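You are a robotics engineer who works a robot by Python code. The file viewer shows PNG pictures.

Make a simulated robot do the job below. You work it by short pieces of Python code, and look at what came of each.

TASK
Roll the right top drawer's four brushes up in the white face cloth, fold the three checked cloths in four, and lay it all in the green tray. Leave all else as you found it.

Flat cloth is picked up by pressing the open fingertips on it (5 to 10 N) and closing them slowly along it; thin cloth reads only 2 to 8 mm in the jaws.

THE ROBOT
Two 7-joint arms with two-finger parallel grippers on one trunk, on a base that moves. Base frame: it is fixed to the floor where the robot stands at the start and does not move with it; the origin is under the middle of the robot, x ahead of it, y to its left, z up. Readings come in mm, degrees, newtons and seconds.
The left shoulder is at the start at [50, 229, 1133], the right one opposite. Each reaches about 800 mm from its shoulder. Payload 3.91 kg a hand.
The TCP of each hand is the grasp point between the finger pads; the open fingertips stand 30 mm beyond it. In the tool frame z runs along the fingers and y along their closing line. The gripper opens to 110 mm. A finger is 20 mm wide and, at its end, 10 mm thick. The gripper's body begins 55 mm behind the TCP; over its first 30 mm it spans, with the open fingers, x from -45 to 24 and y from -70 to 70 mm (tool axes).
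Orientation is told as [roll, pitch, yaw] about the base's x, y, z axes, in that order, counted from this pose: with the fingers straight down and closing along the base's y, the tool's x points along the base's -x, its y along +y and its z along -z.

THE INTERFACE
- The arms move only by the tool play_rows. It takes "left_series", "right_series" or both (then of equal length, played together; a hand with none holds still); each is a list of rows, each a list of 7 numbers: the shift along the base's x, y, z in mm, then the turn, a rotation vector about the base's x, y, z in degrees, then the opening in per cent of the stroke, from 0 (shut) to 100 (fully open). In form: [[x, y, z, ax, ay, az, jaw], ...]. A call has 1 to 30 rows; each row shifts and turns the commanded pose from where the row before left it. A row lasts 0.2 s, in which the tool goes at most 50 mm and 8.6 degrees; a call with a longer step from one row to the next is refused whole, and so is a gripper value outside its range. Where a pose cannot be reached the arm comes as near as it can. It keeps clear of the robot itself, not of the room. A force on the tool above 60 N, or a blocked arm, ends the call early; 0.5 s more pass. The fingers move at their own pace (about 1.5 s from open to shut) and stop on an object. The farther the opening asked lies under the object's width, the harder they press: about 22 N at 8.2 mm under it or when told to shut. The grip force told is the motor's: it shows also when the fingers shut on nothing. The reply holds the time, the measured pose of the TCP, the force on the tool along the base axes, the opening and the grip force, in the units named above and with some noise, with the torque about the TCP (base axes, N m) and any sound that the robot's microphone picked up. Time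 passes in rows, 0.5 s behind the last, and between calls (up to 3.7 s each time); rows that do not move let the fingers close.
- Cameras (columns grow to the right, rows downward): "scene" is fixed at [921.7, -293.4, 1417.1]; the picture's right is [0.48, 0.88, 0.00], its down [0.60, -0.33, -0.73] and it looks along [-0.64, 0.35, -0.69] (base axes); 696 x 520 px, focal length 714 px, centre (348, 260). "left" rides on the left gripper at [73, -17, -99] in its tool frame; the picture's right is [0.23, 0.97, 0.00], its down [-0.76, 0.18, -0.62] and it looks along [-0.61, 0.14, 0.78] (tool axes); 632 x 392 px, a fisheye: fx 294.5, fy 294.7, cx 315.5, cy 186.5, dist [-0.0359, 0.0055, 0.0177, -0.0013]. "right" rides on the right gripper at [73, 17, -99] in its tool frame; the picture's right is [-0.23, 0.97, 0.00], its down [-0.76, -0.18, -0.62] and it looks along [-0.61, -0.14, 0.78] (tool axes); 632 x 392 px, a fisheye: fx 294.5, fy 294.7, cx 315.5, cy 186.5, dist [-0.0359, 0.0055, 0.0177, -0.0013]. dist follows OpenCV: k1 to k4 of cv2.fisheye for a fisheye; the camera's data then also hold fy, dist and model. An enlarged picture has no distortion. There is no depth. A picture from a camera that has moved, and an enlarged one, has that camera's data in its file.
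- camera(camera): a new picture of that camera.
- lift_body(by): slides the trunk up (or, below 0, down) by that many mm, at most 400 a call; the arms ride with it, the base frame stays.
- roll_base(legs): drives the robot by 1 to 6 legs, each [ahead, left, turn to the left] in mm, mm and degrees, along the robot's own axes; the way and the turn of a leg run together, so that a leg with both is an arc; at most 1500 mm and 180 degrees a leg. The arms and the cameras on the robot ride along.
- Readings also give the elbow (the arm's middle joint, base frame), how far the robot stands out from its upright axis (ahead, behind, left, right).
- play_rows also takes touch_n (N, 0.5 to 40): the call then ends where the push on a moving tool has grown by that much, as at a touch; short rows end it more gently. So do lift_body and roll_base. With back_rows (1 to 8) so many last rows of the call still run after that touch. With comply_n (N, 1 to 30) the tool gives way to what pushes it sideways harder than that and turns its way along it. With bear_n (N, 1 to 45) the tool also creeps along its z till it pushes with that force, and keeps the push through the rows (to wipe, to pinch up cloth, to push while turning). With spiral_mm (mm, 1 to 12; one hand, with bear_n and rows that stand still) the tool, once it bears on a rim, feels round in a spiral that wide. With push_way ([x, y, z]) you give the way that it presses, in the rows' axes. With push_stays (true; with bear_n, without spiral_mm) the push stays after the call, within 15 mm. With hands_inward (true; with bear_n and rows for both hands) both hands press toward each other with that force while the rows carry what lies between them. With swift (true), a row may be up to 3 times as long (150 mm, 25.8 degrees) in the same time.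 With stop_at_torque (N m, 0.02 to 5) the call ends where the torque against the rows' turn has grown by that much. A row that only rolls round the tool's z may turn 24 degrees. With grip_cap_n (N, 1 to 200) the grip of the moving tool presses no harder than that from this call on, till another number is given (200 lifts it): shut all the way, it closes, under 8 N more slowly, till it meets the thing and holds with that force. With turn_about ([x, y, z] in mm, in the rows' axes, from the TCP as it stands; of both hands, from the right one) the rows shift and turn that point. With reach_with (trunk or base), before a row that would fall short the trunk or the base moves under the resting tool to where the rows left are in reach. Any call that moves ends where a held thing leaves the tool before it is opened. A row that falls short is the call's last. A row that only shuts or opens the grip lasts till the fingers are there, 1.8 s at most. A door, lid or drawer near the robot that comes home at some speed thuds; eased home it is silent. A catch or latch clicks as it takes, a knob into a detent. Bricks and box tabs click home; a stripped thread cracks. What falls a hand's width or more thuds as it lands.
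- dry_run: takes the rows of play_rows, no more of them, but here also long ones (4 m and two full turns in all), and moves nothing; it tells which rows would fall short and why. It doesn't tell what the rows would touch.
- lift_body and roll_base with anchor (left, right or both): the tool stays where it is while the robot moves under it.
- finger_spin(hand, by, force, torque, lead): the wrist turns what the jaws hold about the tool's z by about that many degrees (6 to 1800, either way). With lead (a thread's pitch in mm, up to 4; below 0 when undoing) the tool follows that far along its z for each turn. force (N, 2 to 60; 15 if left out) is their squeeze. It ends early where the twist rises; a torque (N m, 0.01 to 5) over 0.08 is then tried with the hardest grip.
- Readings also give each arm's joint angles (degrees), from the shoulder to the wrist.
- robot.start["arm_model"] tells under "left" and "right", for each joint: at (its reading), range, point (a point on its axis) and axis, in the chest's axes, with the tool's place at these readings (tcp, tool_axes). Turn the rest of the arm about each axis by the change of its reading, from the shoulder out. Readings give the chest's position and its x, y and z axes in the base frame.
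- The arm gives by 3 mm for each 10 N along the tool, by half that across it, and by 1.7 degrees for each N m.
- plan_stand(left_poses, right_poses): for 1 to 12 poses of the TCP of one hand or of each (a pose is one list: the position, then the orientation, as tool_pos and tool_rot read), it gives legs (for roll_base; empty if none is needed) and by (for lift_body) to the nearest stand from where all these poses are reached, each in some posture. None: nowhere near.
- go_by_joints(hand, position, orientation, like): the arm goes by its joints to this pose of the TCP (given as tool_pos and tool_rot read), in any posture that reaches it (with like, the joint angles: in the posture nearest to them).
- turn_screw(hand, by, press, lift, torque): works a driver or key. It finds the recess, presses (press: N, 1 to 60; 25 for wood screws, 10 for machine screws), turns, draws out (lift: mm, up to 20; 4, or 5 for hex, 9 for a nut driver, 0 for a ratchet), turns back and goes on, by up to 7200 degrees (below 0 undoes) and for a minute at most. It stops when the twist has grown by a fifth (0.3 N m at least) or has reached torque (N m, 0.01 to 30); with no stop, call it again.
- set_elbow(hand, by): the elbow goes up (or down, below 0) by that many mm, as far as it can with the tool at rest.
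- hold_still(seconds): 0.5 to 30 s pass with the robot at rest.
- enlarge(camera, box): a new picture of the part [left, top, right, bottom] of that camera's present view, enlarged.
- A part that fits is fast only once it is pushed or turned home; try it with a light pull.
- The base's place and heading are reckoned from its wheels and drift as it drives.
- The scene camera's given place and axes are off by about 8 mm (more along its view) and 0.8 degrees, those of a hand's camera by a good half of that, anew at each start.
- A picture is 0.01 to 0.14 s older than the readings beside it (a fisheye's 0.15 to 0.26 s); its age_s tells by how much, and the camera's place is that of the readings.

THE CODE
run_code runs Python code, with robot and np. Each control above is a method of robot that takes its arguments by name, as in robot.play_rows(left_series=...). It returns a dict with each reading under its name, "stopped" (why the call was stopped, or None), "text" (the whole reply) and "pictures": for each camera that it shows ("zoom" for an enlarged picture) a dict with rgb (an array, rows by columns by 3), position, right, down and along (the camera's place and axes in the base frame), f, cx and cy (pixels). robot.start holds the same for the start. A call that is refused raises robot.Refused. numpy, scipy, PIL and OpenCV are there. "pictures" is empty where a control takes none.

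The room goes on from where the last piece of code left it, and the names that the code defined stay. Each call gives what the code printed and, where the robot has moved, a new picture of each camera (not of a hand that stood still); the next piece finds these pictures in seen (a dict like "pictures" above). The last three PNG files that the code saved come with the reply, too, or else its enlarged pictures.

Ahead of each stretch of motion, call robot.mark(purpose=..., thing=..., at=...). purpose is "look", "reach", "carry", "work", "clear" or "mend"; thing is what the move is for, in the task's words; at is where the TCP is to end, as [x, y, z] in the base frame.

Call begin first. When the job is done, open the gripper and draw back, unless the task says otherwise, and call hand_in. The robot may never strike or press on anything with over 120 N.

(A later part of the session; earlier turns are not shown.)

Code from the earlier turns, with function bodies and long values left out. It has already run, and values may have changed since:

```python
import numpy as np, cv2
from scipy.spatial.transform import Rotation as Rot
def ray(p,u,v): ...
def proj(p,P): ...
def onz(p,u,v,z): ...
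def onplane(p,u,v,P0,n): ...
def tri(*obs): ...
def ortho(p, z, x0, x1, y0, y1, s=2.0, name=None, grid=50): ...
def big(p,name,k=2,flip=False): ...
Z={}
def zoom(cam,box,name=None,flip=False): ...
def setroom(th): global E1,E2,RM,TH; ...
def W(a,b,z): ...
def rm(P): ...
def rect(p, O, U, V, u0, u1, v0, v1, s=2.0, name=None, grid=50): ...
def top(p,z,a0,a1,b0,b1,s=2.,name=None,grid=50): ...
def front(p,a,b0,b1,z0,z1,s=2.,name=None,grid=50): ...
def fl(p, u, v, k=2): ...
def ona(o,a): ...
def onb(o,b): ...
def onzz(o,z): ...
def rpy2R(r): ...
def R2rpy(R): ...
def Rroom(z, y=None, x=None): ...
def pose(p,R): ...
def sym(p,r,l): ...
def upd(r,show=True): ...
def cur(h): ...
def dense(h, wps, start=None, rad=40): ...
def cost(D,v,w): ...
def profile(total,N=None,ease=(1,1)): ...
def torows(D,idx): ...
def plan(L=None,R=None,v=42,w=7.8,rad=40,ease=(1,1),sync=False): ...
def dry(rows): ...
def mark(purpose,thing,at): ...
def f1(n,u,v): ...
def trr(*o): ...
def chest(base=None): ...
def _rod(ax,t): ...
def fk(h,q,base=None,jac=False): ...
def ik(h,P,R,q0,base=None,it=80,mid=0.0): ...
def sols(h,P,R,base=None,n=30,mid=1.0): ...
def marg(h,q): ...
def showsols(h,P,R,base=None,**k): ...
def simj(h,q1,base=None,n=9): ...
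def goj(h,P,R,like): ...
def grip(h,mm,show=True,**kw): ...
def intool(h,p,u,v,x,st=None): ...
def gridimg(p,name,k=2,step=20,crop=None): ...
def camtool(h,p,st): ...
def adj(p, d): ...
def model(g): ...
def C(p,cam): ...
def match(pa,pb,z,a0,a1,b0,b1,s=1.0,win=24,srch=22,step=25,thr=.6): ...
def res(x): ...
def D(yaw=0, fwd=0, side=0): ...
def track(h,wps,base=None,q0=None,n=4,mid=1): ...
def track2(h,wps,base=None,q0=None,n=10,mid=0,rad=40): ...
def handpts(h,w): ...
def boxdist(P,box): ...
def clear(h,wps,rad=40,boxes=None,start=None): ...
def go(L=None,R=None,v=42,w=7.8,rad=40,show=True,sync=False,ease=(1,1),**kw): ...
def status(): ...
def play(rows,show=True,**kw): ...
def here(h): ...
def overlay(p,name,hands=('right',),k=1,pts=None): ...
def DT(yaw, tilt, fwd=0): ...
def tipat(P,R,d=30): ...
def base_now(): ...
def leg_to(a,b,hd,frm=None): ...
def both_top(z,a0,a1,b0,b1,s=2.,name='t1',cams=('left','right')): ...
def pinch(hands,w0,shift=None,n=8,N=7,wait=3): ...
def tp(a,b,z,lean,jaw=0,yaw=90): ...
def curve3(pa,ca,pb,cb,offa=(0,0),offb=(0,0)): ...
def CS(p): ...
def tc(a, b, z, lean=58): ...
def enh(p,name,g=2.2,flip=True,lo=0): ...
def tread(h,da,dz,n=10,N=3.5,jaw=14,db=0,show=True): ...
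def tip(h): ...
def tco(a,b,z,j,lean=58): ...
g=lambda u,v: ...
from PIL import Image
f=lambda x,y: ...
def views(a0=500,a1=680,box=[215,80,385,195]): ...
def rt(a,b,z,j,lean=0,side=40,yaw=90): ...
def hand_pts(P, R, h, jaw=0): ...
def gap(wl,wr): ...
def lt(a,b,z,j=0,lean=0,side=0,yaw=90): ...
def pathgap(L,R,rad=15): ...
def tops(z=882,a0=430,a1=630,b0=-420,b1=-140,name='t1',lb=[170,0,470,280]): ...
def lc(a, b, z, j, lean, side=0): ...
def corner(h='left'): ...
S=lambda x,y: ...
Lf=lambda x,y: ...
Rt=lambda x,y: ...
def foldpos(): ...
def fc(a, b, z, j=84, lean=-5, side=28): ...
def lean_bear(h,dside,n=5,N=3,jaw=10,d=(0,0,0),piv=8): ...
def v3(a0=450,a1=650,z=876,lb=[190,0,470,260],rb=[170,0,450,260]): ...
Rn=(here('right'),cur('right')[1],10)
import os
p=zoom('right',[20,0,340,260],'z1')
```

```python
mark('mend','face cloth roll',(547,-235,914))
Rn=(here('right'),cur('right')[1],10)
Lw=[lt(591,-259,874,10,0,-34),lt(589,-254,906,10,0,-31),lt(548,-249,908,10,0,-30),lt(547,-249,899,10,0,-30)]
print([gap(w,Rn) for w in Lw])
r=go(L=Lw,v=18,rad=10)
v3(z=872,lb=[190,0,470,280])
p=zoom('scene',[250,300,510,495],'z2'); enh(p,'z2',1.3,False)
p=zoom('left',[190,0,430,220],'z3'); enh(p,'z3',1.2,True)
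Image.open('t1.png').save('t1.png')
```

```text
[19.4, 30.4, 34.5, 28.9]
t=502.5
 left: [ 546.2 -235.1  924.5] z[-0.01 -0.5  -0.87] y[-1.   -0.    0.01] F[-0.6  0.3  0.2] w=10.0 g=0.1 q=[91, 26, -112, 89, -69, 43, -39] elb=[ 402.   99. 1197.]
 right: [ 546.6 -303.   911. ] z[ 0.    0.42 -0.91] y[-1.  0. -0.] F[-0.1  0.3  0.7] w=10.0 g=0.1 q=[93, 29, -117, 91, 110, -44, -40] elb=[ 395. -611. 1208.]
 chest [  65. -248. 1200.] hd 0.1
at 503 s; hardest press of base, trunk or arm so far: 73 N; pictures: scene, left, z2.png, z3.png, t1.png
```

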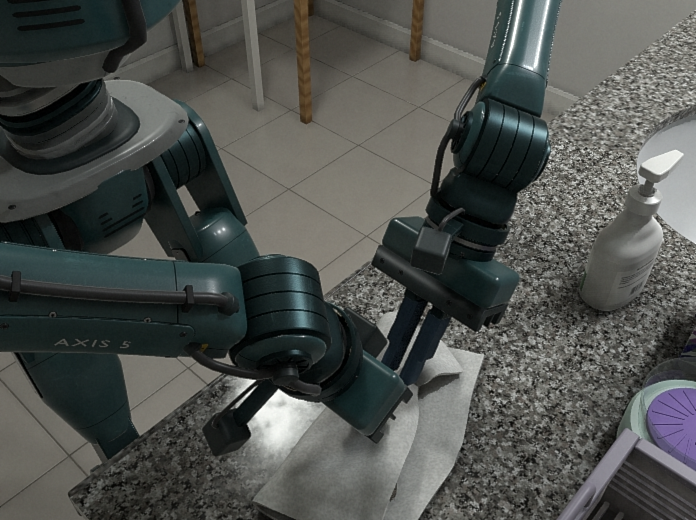

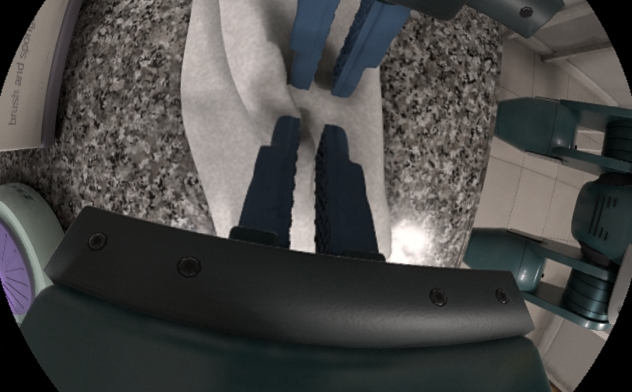

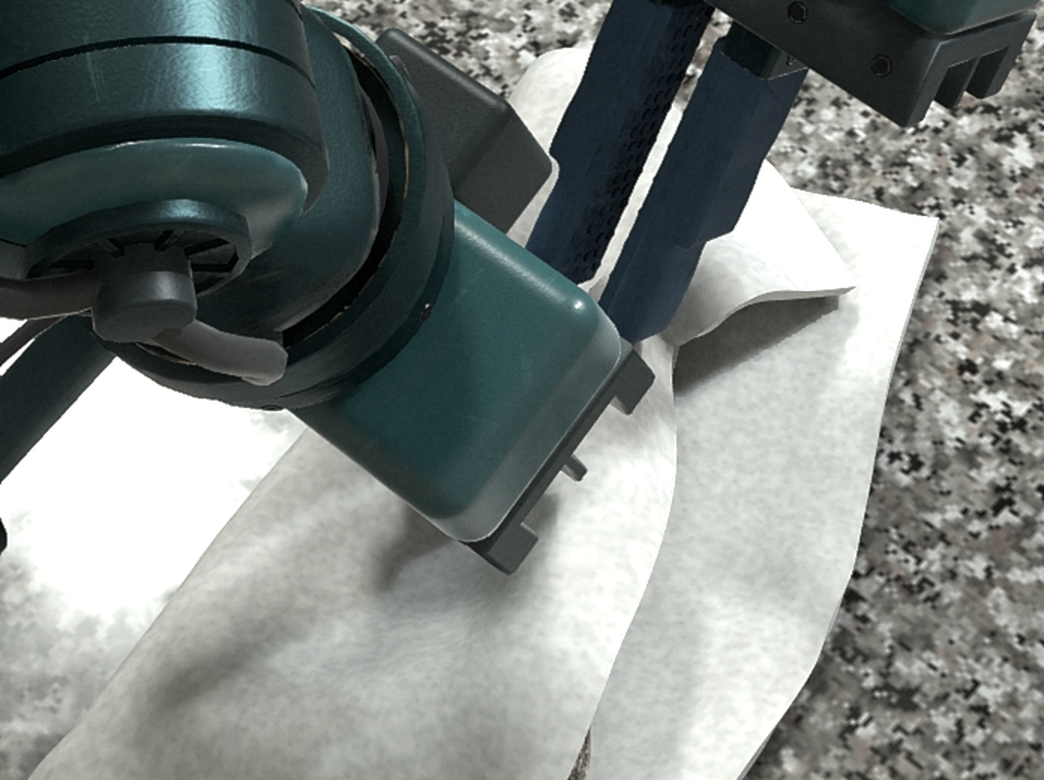

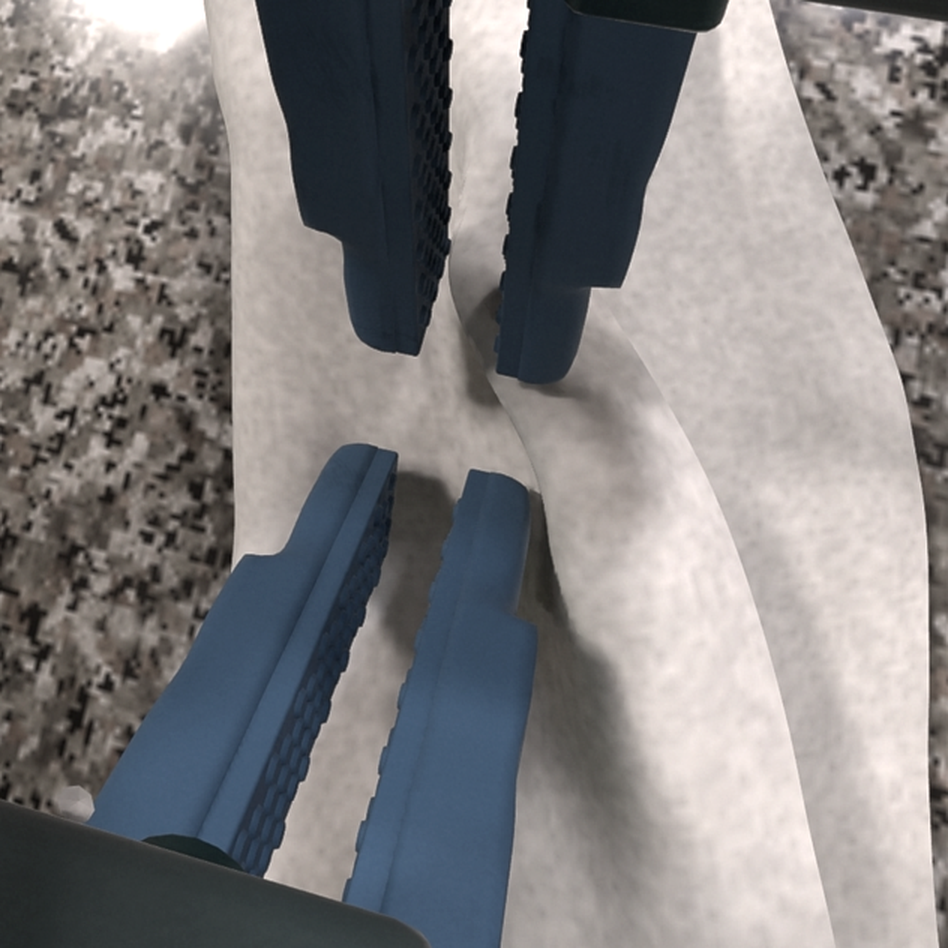

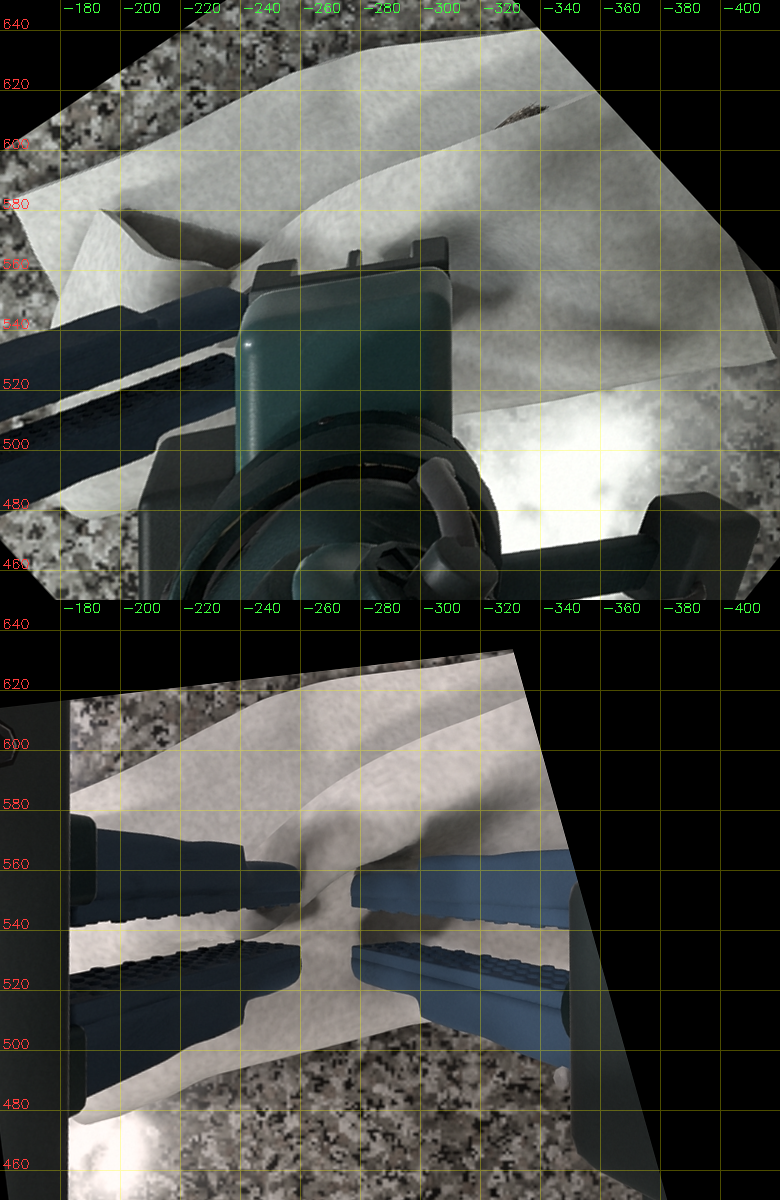

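```python
mark('mend','face cloth roll',(513,-240,925))
Rn=(here('right'),cur('right')[1],10)
Lw=[lt(540,-249,906,10,0,-31),lt(513,-252,901,10,0,-32)]
print([gap(w,Rn) for w in Lw], gap(Lw[-1],lt(526,-295,884,10,0,25)), gap(lt(513,-252,884,10,0,-32),lt(526,-295,884,10,0,25)))
r=go(L=Lw,v=18,rad=8,show=False)
mark('mend','face cloth roll',(527,-307,911))
r=tread('right',-19.5,0,n=5,N=3,jaw=10,db=-4.4)
print(tip('right'),tip('left'))
v3(z=872,lb=[150,0,450,280])
p=zoom('scene',[250,300,510,515],'z2'); enh(p,'z2',1.2,False)
p=zoom('left',[150,0,430,240],'z3'); enh(p,'z3',1.2,True)
Image.open('t1.png').save('t1.png')
```

```text
[33.1, 27.6] 31.2 25.5
t=505.2
 left: [ 512.3 -236.2  926.5] z[ 0.01 -0.53 -0.85] y[-1.   -0.   -0.01] F[-0.5  0.2  0.1] w=10.0 g=0.0 q=[93, 29, -114, 98, -74, 38, -32] elb=[ 394.  114. 1205.]
 right: [ 527.4 -307.3  910.9] z[ 0.    0.43 -0.9 ] y[-1.  0. -0.] F[ 0.7 -0.7  4.3] w=10.0 g=0.1 q=[94, 31, -118, 96, 107, -42, -36] elb=[ 390. -622. 1213.]
 chest [  65. -248. 1201.] hd 0.1
[ 527.5 -294.5  883.8] [ 512.5 -252.   901. ]
at 505 s; hardest press of base, trunk or arm so far: 73 N; pictures: scene, right, left, z2.png, z3.png, t1.png
```

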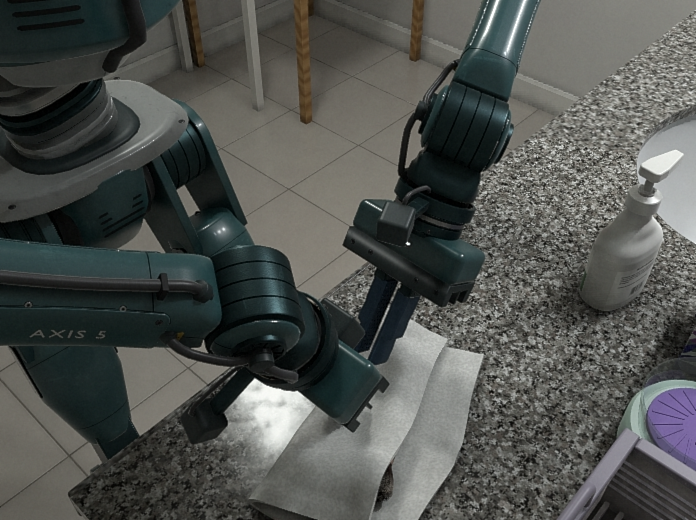

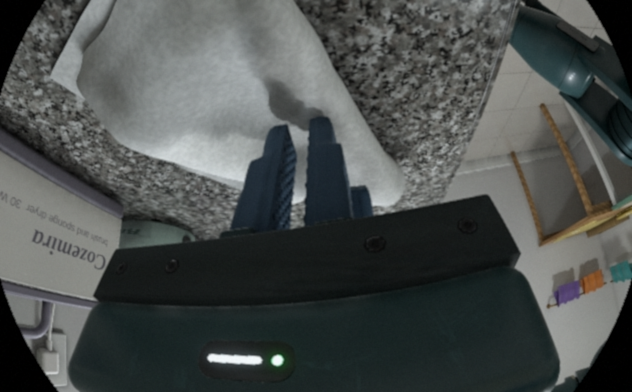

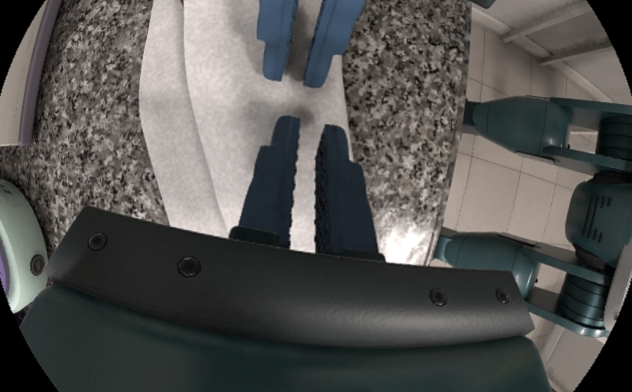

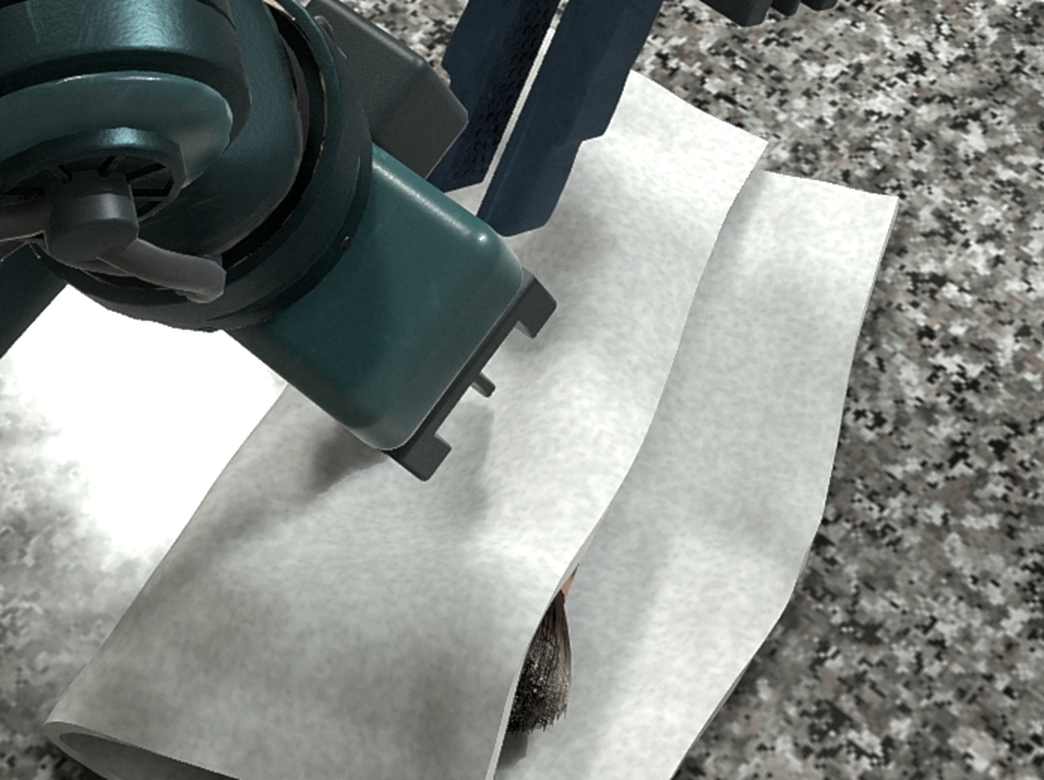

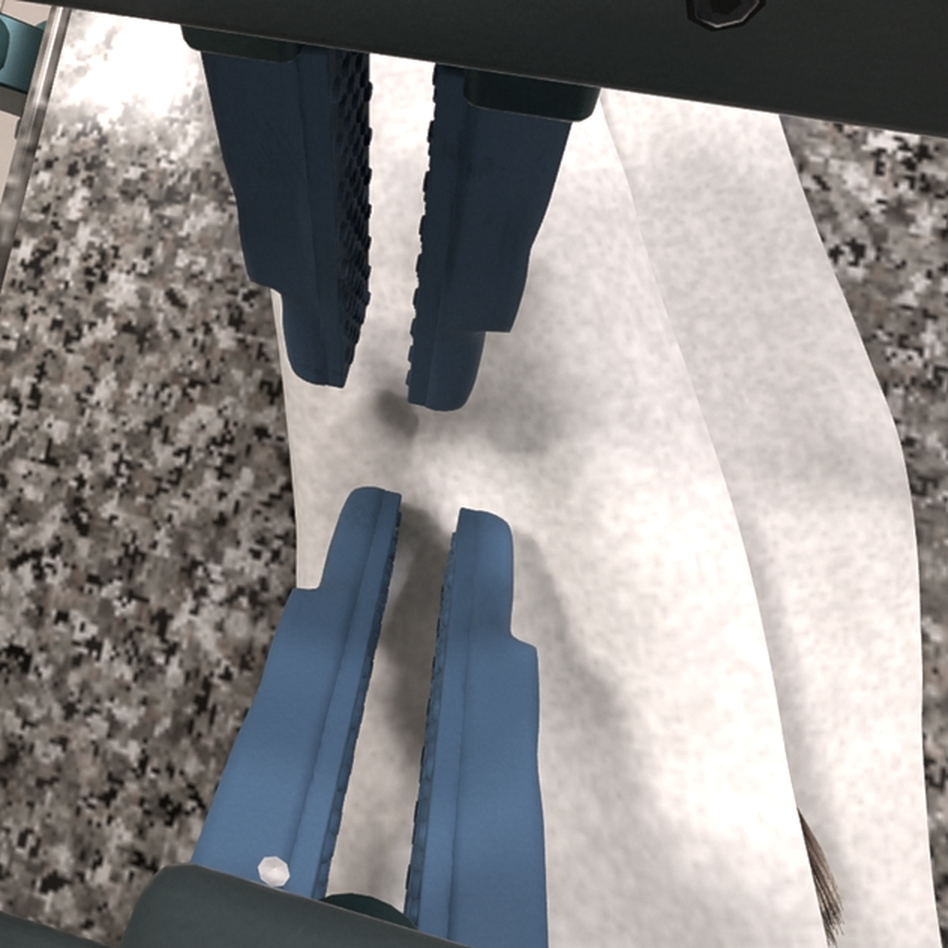

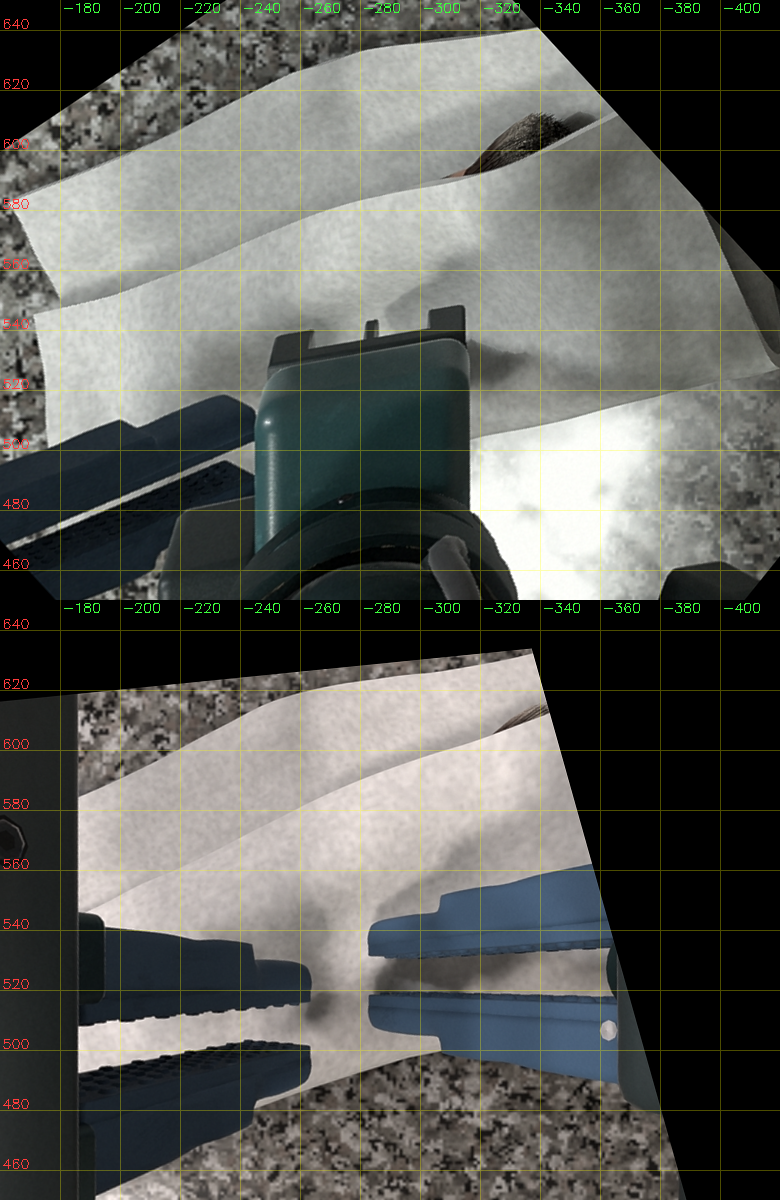

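```python
mark('mend','face cloth roll',(509,-237,910))
r=go(L=[lt(509,-253,893,10,0,-32)],v=12,show=False,ease=(0,0))
r=play({'left_series':[[0,0,-3,0,0,0,10/1.1]]*6},touch_n=2)
print(tip('left'))
Ln=(here('left'),cur('left')[1],10)
Rw=[lt(530,-300,912,12,0,25),lt(580,-305,918,20,0,12,94),lt(611,-292,890,20,0,0,98)]
print([gap(Ln,w) for w in Rw], gap(Ln,lt(611,-292,864,20,0,0,98)))
for s in (0,8,15): print(s,gap(Ln,lt(611,-292,864,20,0,s,98)),gap(Ln,lt(560,-302,940,0,20,s,100)))
```

```text
t=507.1 STOP: stopped in row 4 (left hand): the force on the tool changed by as much as was asked; the commanded pose now lies on the row's line, as far along as the tool got
 left: [ 509.  -237.8  913.6] z[-0.   -0.53 -0.85] y[-1.  0.  0.] F[-0.7 -0.2  1.9] w=10.0 g=0.0 q=[91, 28, -114, 98, -75, 37, -32] elb=[ 396.  113. 1197.]
 right: [ 527.8 -307.4  911.4] z[ 0.    0.43 -0.9 ] y[-1.  0.  0.] F[0.5 0.2 1.7] w=10.0 g=0.1 q=[94, 31, -118, 96, 107, -43, -36] elb=[ 390. -622. 1213.]
 chest [  65. -248. 1200.] hd 0.1
[ 508.9 -253.8  888.2]
[30.6, 12.1, 3.8] 16.0
0 16.0 0.9
8 17.1 0.9
15 29.5 3.7
at 507 s; hardest press of base, trunk or arm so far: 73 N; pictures: scene, left
```

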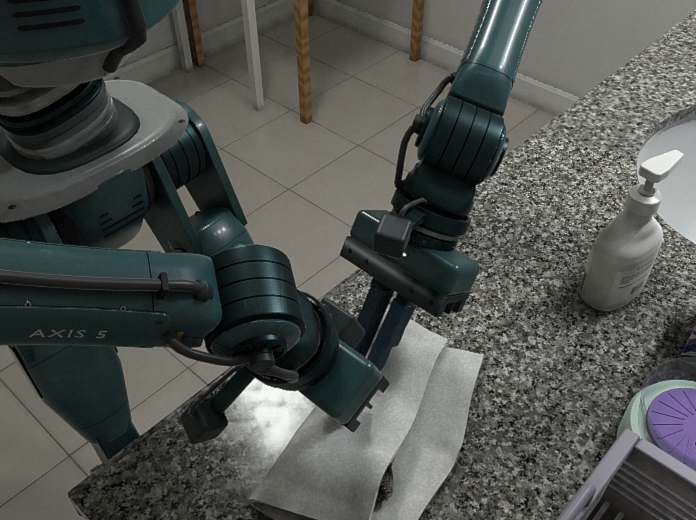

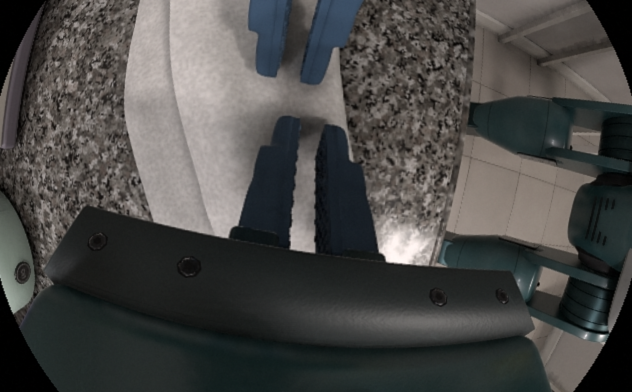

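```python
for sl in (-32,-45,-52):
  for sr in (0,12):
    path=[((509,-254),(611,-292,890,0,0)),((509,-254),(611,-292,864,0,0)),((500,-256),(597,-296,895,5,sr/2)),((478,-260),(570,-301,930,10,sr)),((452,-266),(540,-308,962,15,sr)),((452,-266),(505,-315,950,35,sr))]
    print(sl,sr,[gap(lt(l[0],l[1],890,10,0,sl),lt(r[0],r[1],r[2],0,r[3],r[4],100)) for l,r in path])
for sl in (-45,-52):
    Q,E=track2('left',[lt(509,-254,890,10,0,sl),lt(450,-266,890,10,0,sl)]); print(sl,Q[10].round(),Q[-1].round(),np.abs(E).max().round(1))
Q,E=track2('right',[lt(611,-292,890,20,0,0,98),lt(611,-292,864,20,0,0,98),lt(570,-301,930,0,10,0,100),lt(540,-308,962,0,15,0,100),lt(505,-315,950,0,35,0,100),lt(460,-324,900,0,55,0,100)])
print(Q[::10].round(),np.abs(E).max())
```

```text
-32 0 [4.1, 14.5, 2.6, 2.3, 2.2, 1.8]
-32 12 [4.1, 14.5, 3.3, 4.6, 2.6, 2.1]
-45 0 [18.9, 24.3, 18.1, 13.0, 14.9, 10.2]
-45 12 [18.9, 24.3, 30.1, 35.0, 30.3, 29.8]
-52 0 [34.8, 38.4, 33.9, 31.3, 31.7, 27.2]
-52 12 [34.8, 38.4, 47.0, 52.4, 48.7, 48.2]
-45 [  82.   36. -108.   99.  -68.   31.  -46.] [  87.   36. -116.  110.  -80.   22.  -30.] 0.2
-52 [  74.   39. -101.   98.  -61.   30.  -58.] [  79.   40. -110.  109.  -71.   21.  -45.] 0.2
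[[  94.   31. -118.   96.  107.  -43.  -36.]
 [  96.    8. -121.   68.  109.  -65.  -44.]
 [  95.    8. -121.   66.  108.  -65.  -45.]
 [ 107.   14. -124.   91.   98.  -58.  -28.]
 [ 115.   18. -126.  105.   92.  -56.  -16.]
 [ 117.   15. -132.  125.   54.  -61.   23.]
 [ 100.    2. -142.  132.   25.  -92.   51.]] 0.19334052248760536
at 507 s; hardest press of base, trunk or arm so far: 73 N; pictures: none, as the robot has not moved
```

```python
mark('mend','face cloth roll',(503,-230,908))
rows,kw=lean_bear('left',-18,n=4,d=(-5.9,-1.3,0))
r=play({'left_series':rows['left_series']},show=False,**kw) if False else None
# the right lets go first (the left already holds), then the left leans
r=go(R=[lt(531,-303,912,14,0,25),lt(560,-325,922,20,0,22,94)],v=25,rad=12,show=False,ease=(1,1))
r=play(rows,**kw)
print(tip('left'))
Ln=(here('left'),cur('left')[1],10)
mark('reach','face cloth tail',(607,-290,922))
Rw=[lt(595,-305,915,20,0,8,97),lt(607,-288,895,20,0,0,98)]
print([gap(Ln,w) for w in Rw])
r=go(R=Rw,v=25,rad=15)
ps=CS(zoom('scene',[200,300,500,520])); pr=C(zoom('right',[170,0,450,260]),'right')
Image.fromarray(np.vstack([top(ps,863,470,660,-420,-160,3.,None,20),top(pr,863,470,660,-420,-160,3.,None,20)])).save('t1.png')
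p=zoom('right',[190,0,470,230],'z1'); enh(p,'z1',1.2,True)
```

```text
t=509.7
 left: [ 504.  -231.2  910.3] z[-0.01 -0.76 -0.64] y[-1.  0.  0.] F[-0.8  0.6  1.6] w=10.0 g=0.3 q=[76, 38, -102, 98, -63, 32, -55] elb=[ 361.  158. 1134.]
 right: [ 559.9 -335.6  949.4] z[ 0.    0.38 -0.93] y[-1.   -0.06 -0.03] F[0.  0.  0.2] w=19.2 g=0.0 q=[97, 33, -114, 91, 111, -52, -46] elb=[ 384. -629. 1226.]
 chest [  65. -248. 1201.] hd 0.1
[ 503.8 -254.2  891. ]
[53.0, 22.5]
t=511.2
 left: [ 503.8 -231.7  910.2] z[-0.01 -0.76 -0.64] y[-1.    0.01  0.  ] F[-0.7  0.2  1.4] w=10.0 g=0.1 q=[76, 38, -102, 98, -63, 32, -55] elb=[ 362.  158. 1134.]
 right: [ 607.6 -288.5  924.4] z[ 0. -0. -1.] y[-0.99 -0.14 -0.  ] F[0.2 0.  0.1] w=19.2 g=0.1 q=[96, 8, -120, 66, 109, -67, -45] elb=[ 424. -499. 1225.]
 chest [  65. -248. 1200.] hd 0.1
at 511 s; hardest press of base, trunk or arm so far: 73 N; pictures: scene, right, left, t1.png, z1.png
```

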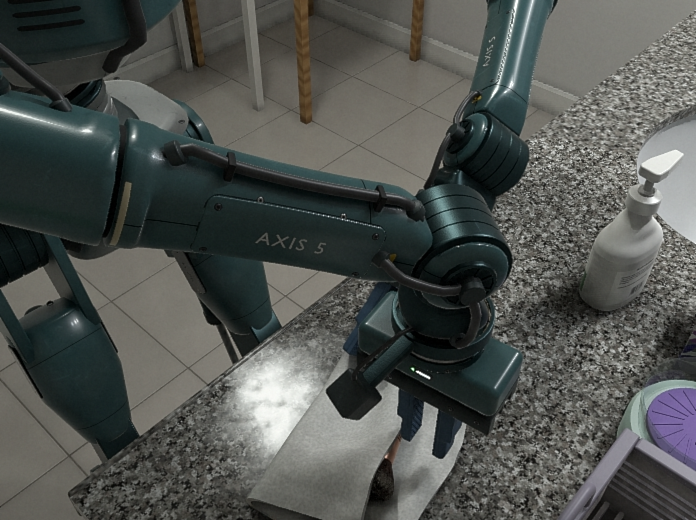

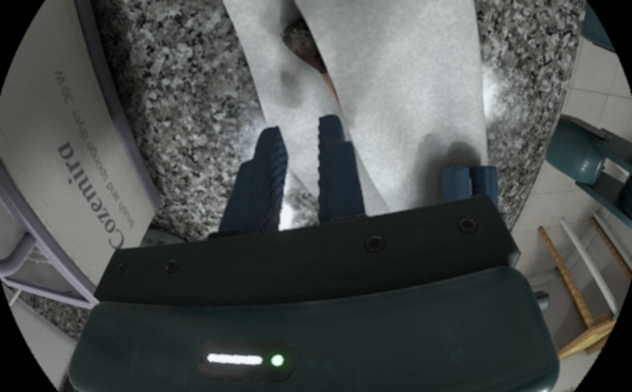

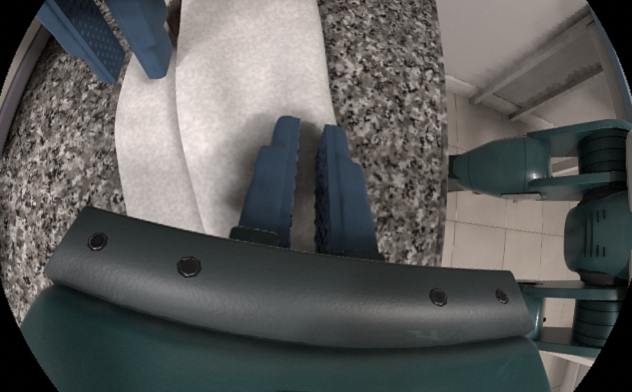

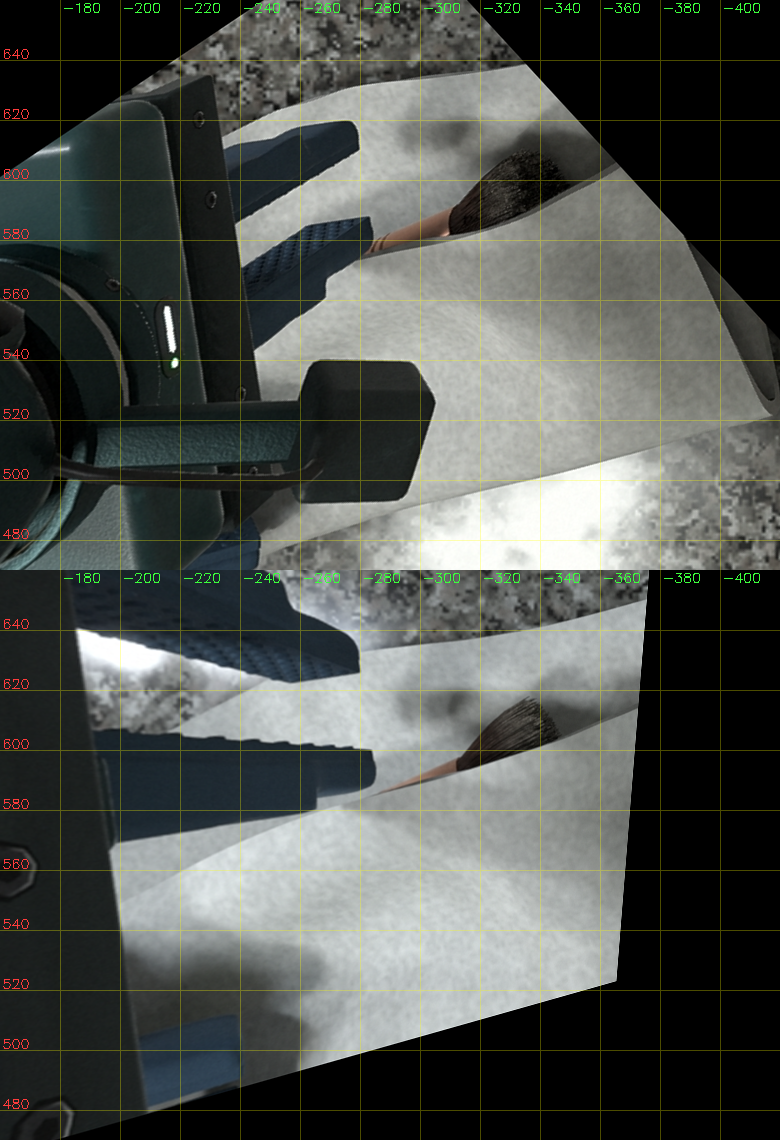

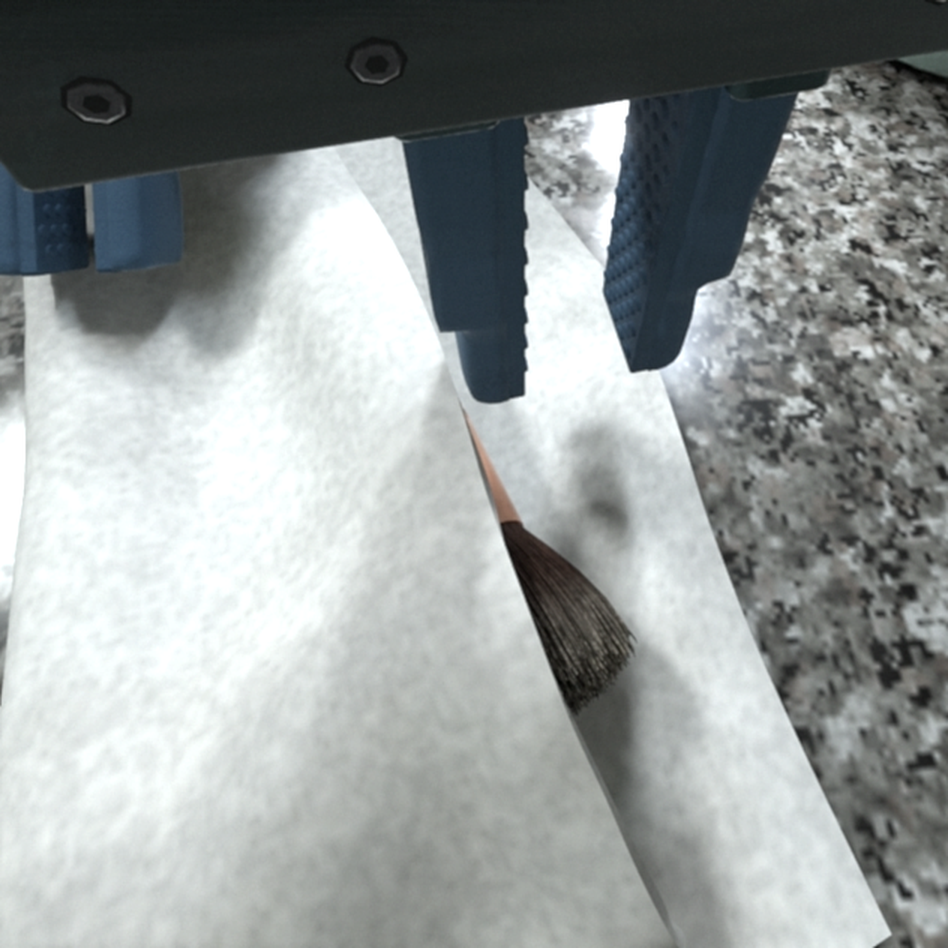

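```python
mark('reach','face cloth tail',(609.5,-284,891))
Ln=(here('left'),cur('left')[1],10)
w=lt(609.5,-284,864.5,20,0,0,103); print(gap(Ln,w),gap(Ln,lt(602,-286,861,0,0,0,103)))
r=go(R=[lt(610,-285,880,20,0,0,102),w],v=12,rad=5,show=False)
r=pinch(['right'],20,shift=(-7.7,-2.0,0),n=7,N=7)
print(tip('right'),tip('left'))
p=zoom('right',[190,0,470,230],'z1'); enh(p,'z1',1.2,True)
```

```text
29.7 27.5
t=515.0
 left: [ 503.5 -231.6  910.3] z[-0.01 -0.76 -0.64] y[-1.  0.  0.] F[-0.6  0.1  1.4] w=10.0 g=0.0 q=[76, 38, -102, 98, -63, 32, -55] elb=[ 362.  158. 1134.]
 right: [ 602.9 -285.3  893.2] z[ 0.01  0.   -1.  ] y[-0.97 -0.22 -0.01] F[2.1 0.8 7.6] w=4.8 g=3.4 q=[93, 7, -119, 65, 106, -65, -49] elb=[ 425. -496. 1204.]
 chest [  65. -248. 1200.] hd 0.1
[ 603.1 -285.2  863.2] [ 503.4 -254.5  891. ]
at 515 s; hardest press of base, trunk or arm so far: 73 N; pictures: scene, right, z1.png
```

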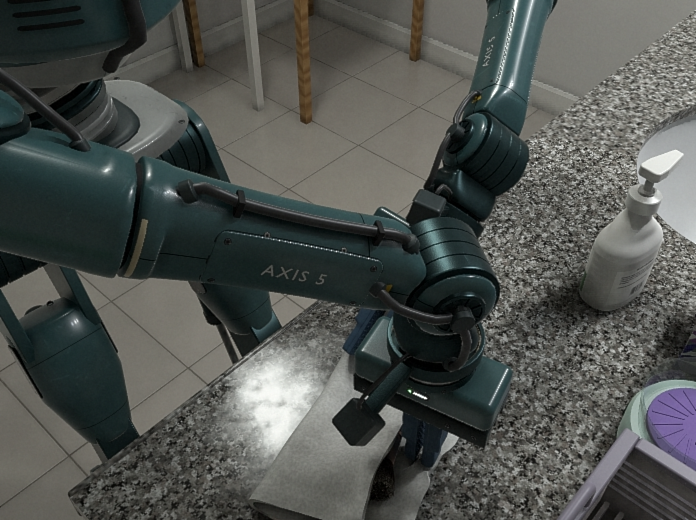

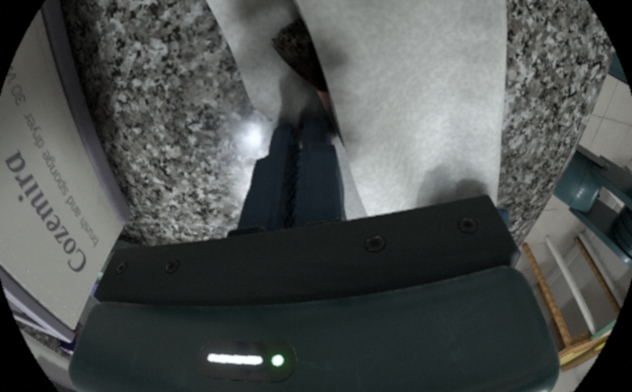

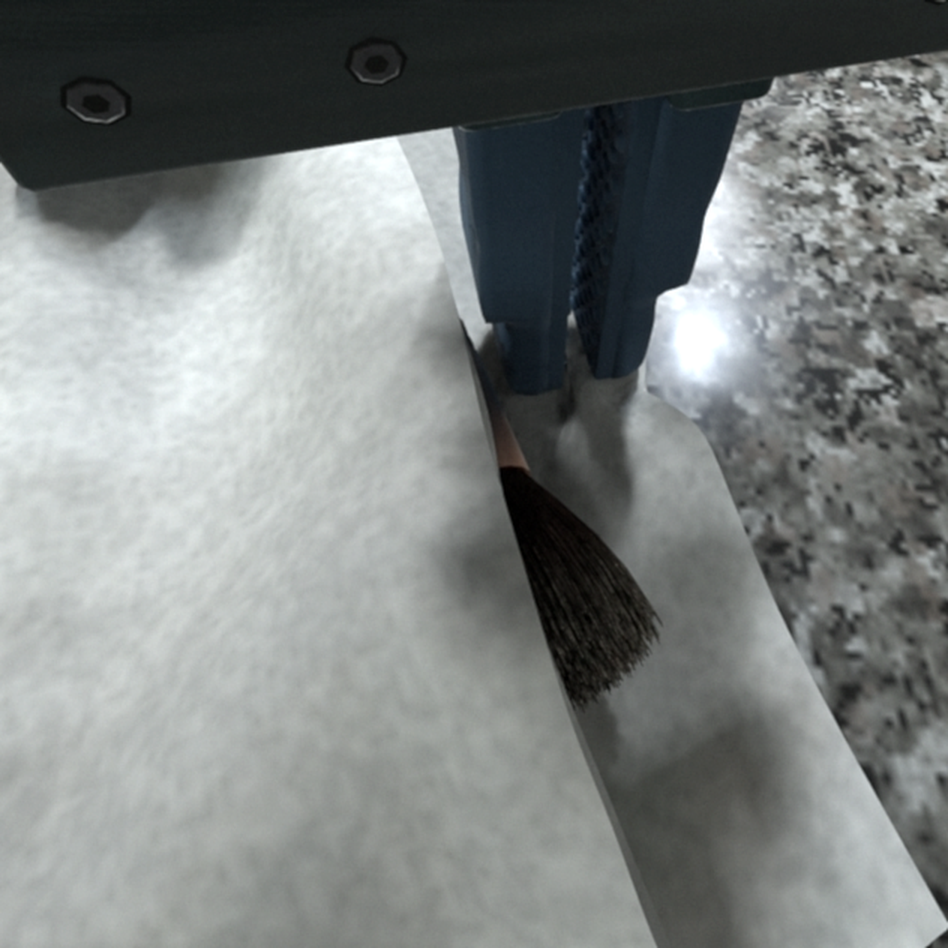

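```python
nn=np.array([0.966,0.259,0.])
PR0=np.array([603.1,-285.2,862.]); PL0=np.array([503.4,-254.5,891.])
def pull(d,th,r=12.):
    th=np.radians(th); l=14.7+d
    ur=482-d+r*np.sin(th)+(l-r*th)*np.cos(th); h=r*(1-np.cos(th))+(l-r*th)*np.sin(th)
    return PR0+nn*(ur-496.7)+np.array([0,0,h])
def WR(d,th,lean=0,side=0):
    p=pull(d,th); Rm=RM@Rot.from_euler('z',13,degrees=True).as_matrix()@RM.T@D(90,lean,side)
    return (tipat(p,Rm),Rm,0)
def WL(d,dz=-2):
    p=PL0-nn*d+np.array([0,0,dz]); return lt(*p,10,0,-50)
Rw=[WR(3,25),WR(12,45,4),WR(26,58,10)]; Lw=[WL(3,-1.5),WL(12),WL(26)]
print([gap(a,b) for a,b in zip(Lw,Rw)],[gap(WL(d),WR(d,t,l,s)) for d,t,l,s in((40,70,15,0),(55,80,20,0),(55,80,20,6))])
mark('work','face cloth tail',Rw[-1][0])
r=go(L=Lw,R=Rw,v=6,rad=5,sync=True)
print(tip('right'),tip('left'))
def v4(z=872,a0=420,a1=640,lb=[120,0,460,260],rb=[170,0,520,280]):
    pl=C(zoom('left',lb),'left'); pr=C(zoom('right',rb),'right')
    Image.fromarray(np.vstack([top(pl,z,a0,a1,-430,-160,2.6,None,20),top(pr,z,a0,a1,-430,-160,2.6,None,20)])).save('t1.png')
    enh(zoom('right',rb,'z1'),'z1',1.2,True); enh(zoom('left',lb,'z3'),'z3',1.1,True)
v4()
```

```text
[27.4, 25.8, 27.3] [22.9, 23.3, 34.7]
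t=517.1
 left: [ 478.4 -238.   907.8] z[-0.   -0.77 -0.64] y[-1.  0. -0.] F[-0.6 -0.1  2.5] w=10.0 g=0.2 q=[77, 39, -106, 104, -68, 27, -50] elb=[ 359.  162. 1138.]
 right: [ 582.1 -291.5  916.9] z[ 0.16  0.03 -0.99] y[-0.96 -0.22 -0.16] F[0.2 0.2 0.4] w=2.6 g=21.7 q=[100, 13, -122, 84, 96, -57, -34] elb=[ 419. -531. 1240.]
 chest [  65. -248. 1200.] hd 0.1
[ 586.8 -290.5  887.3] [ 478.3 -261.1  888.7]
at 517 s; hardest press of base, trunk or arm so far: 73 N; pictures: scene, right, left, t1.png, z1.png, z3.png
```

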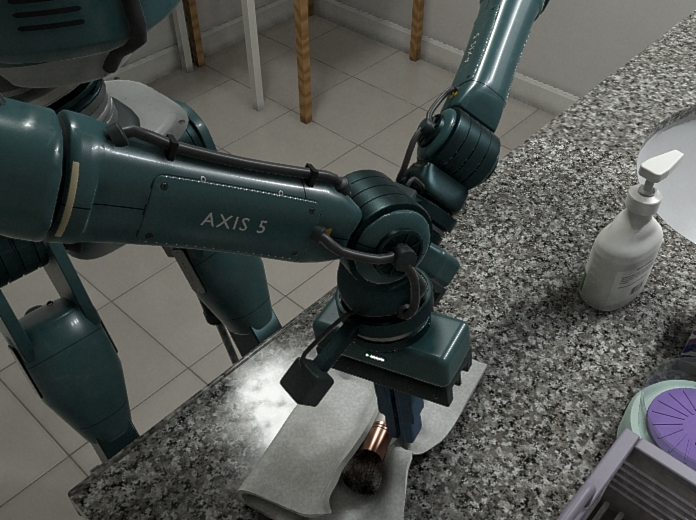

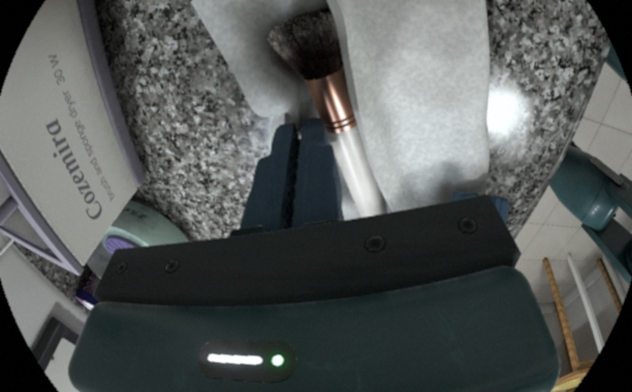

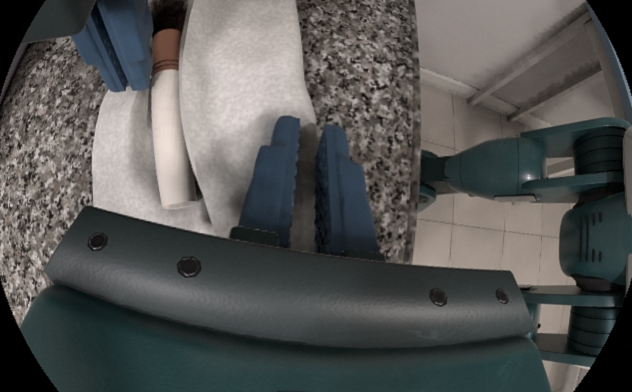

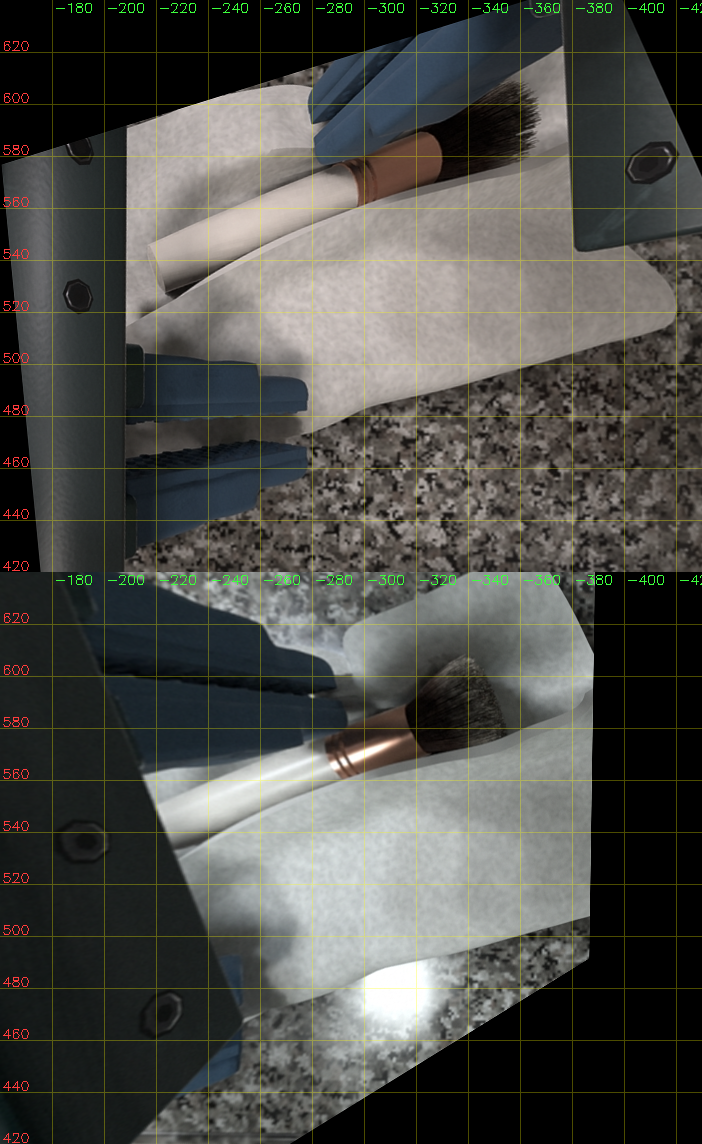

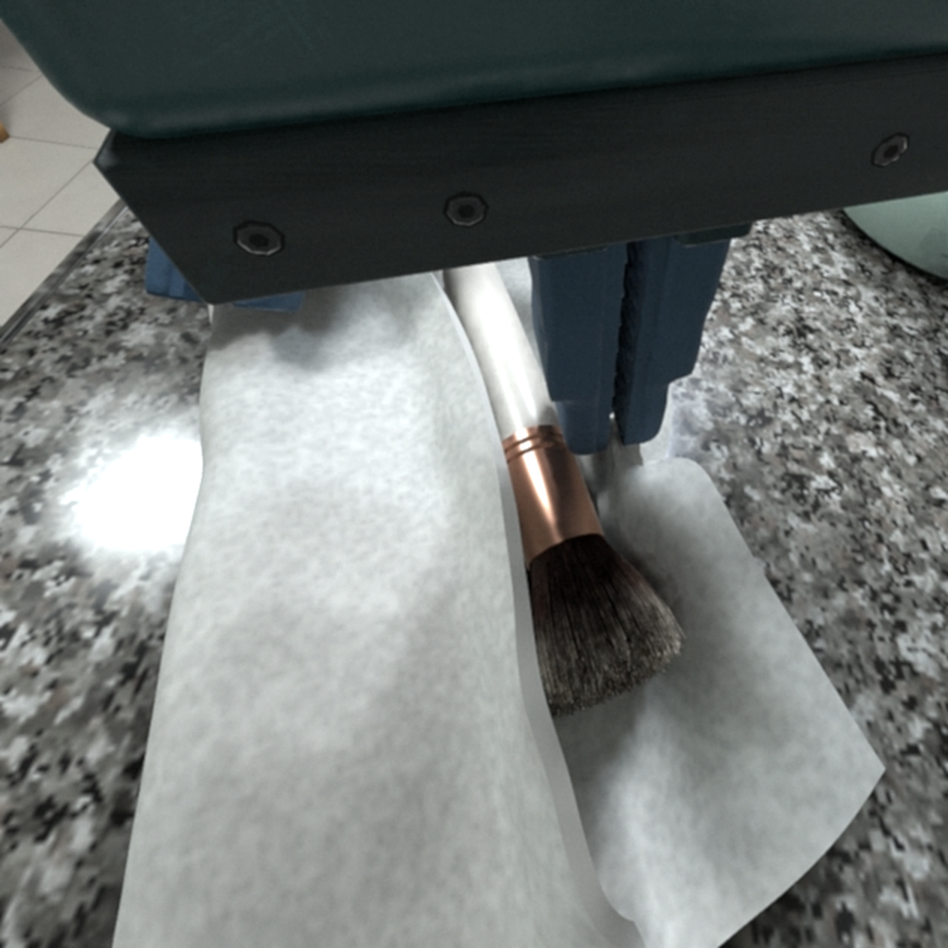

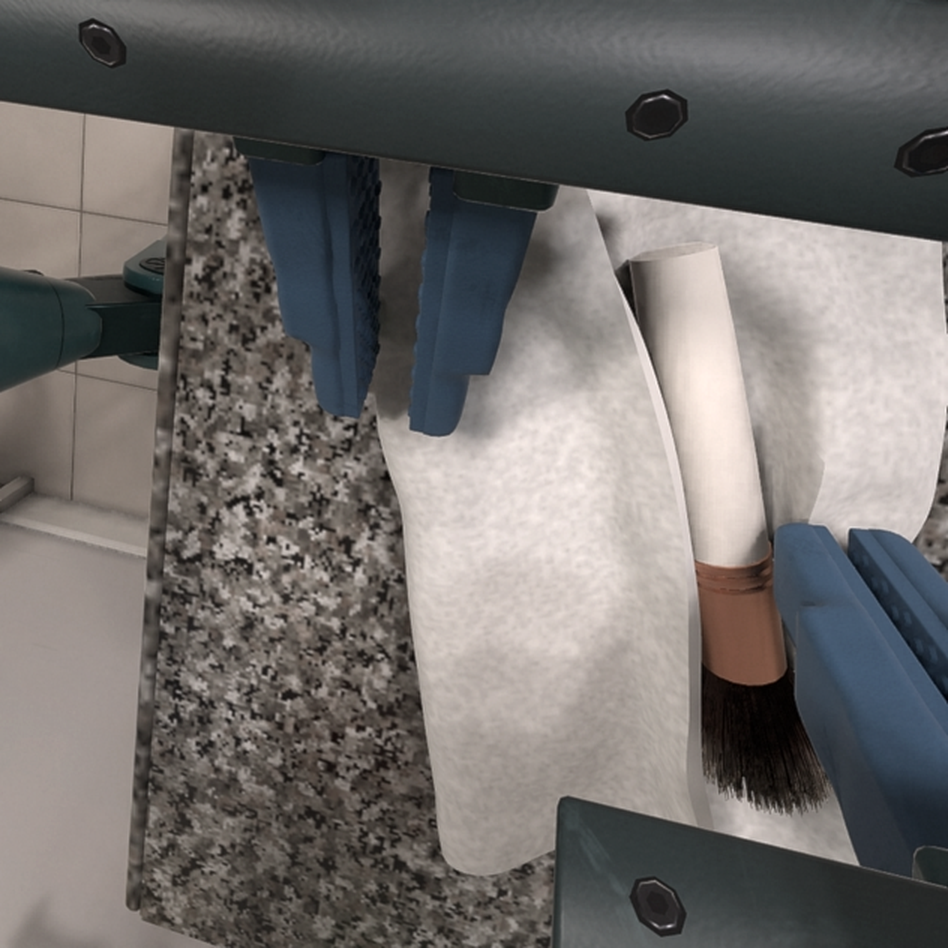

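```python
p=zoom('scene',[290,390,460,518],'z2'); enh(p,'z2',1.3,False)
p=zoom('right',[260,0,420,170],'z1'); enh(p,'z1',1.3,True)
p=zoom('left',[120,20,290,230],'z3'); enh(p,'z3',1.1,True)
for k in ('z1','z2','z3'): print(k, rm(np.array(Z[k]['position'])).round(), Z[k]['rgb'].shape)
```

```text
z1 [ 567. -370. 1012.] (632, 632, 3)
z2 [ 774. -580. 1417.] (520, 696, 3)
z3 [ 495. -208. 1028.] (632, 632, 3)
at 517 s; hardest press of base, trunk or arm so far: 73 N; pictures: z2.png, z1.png, z3.png
```

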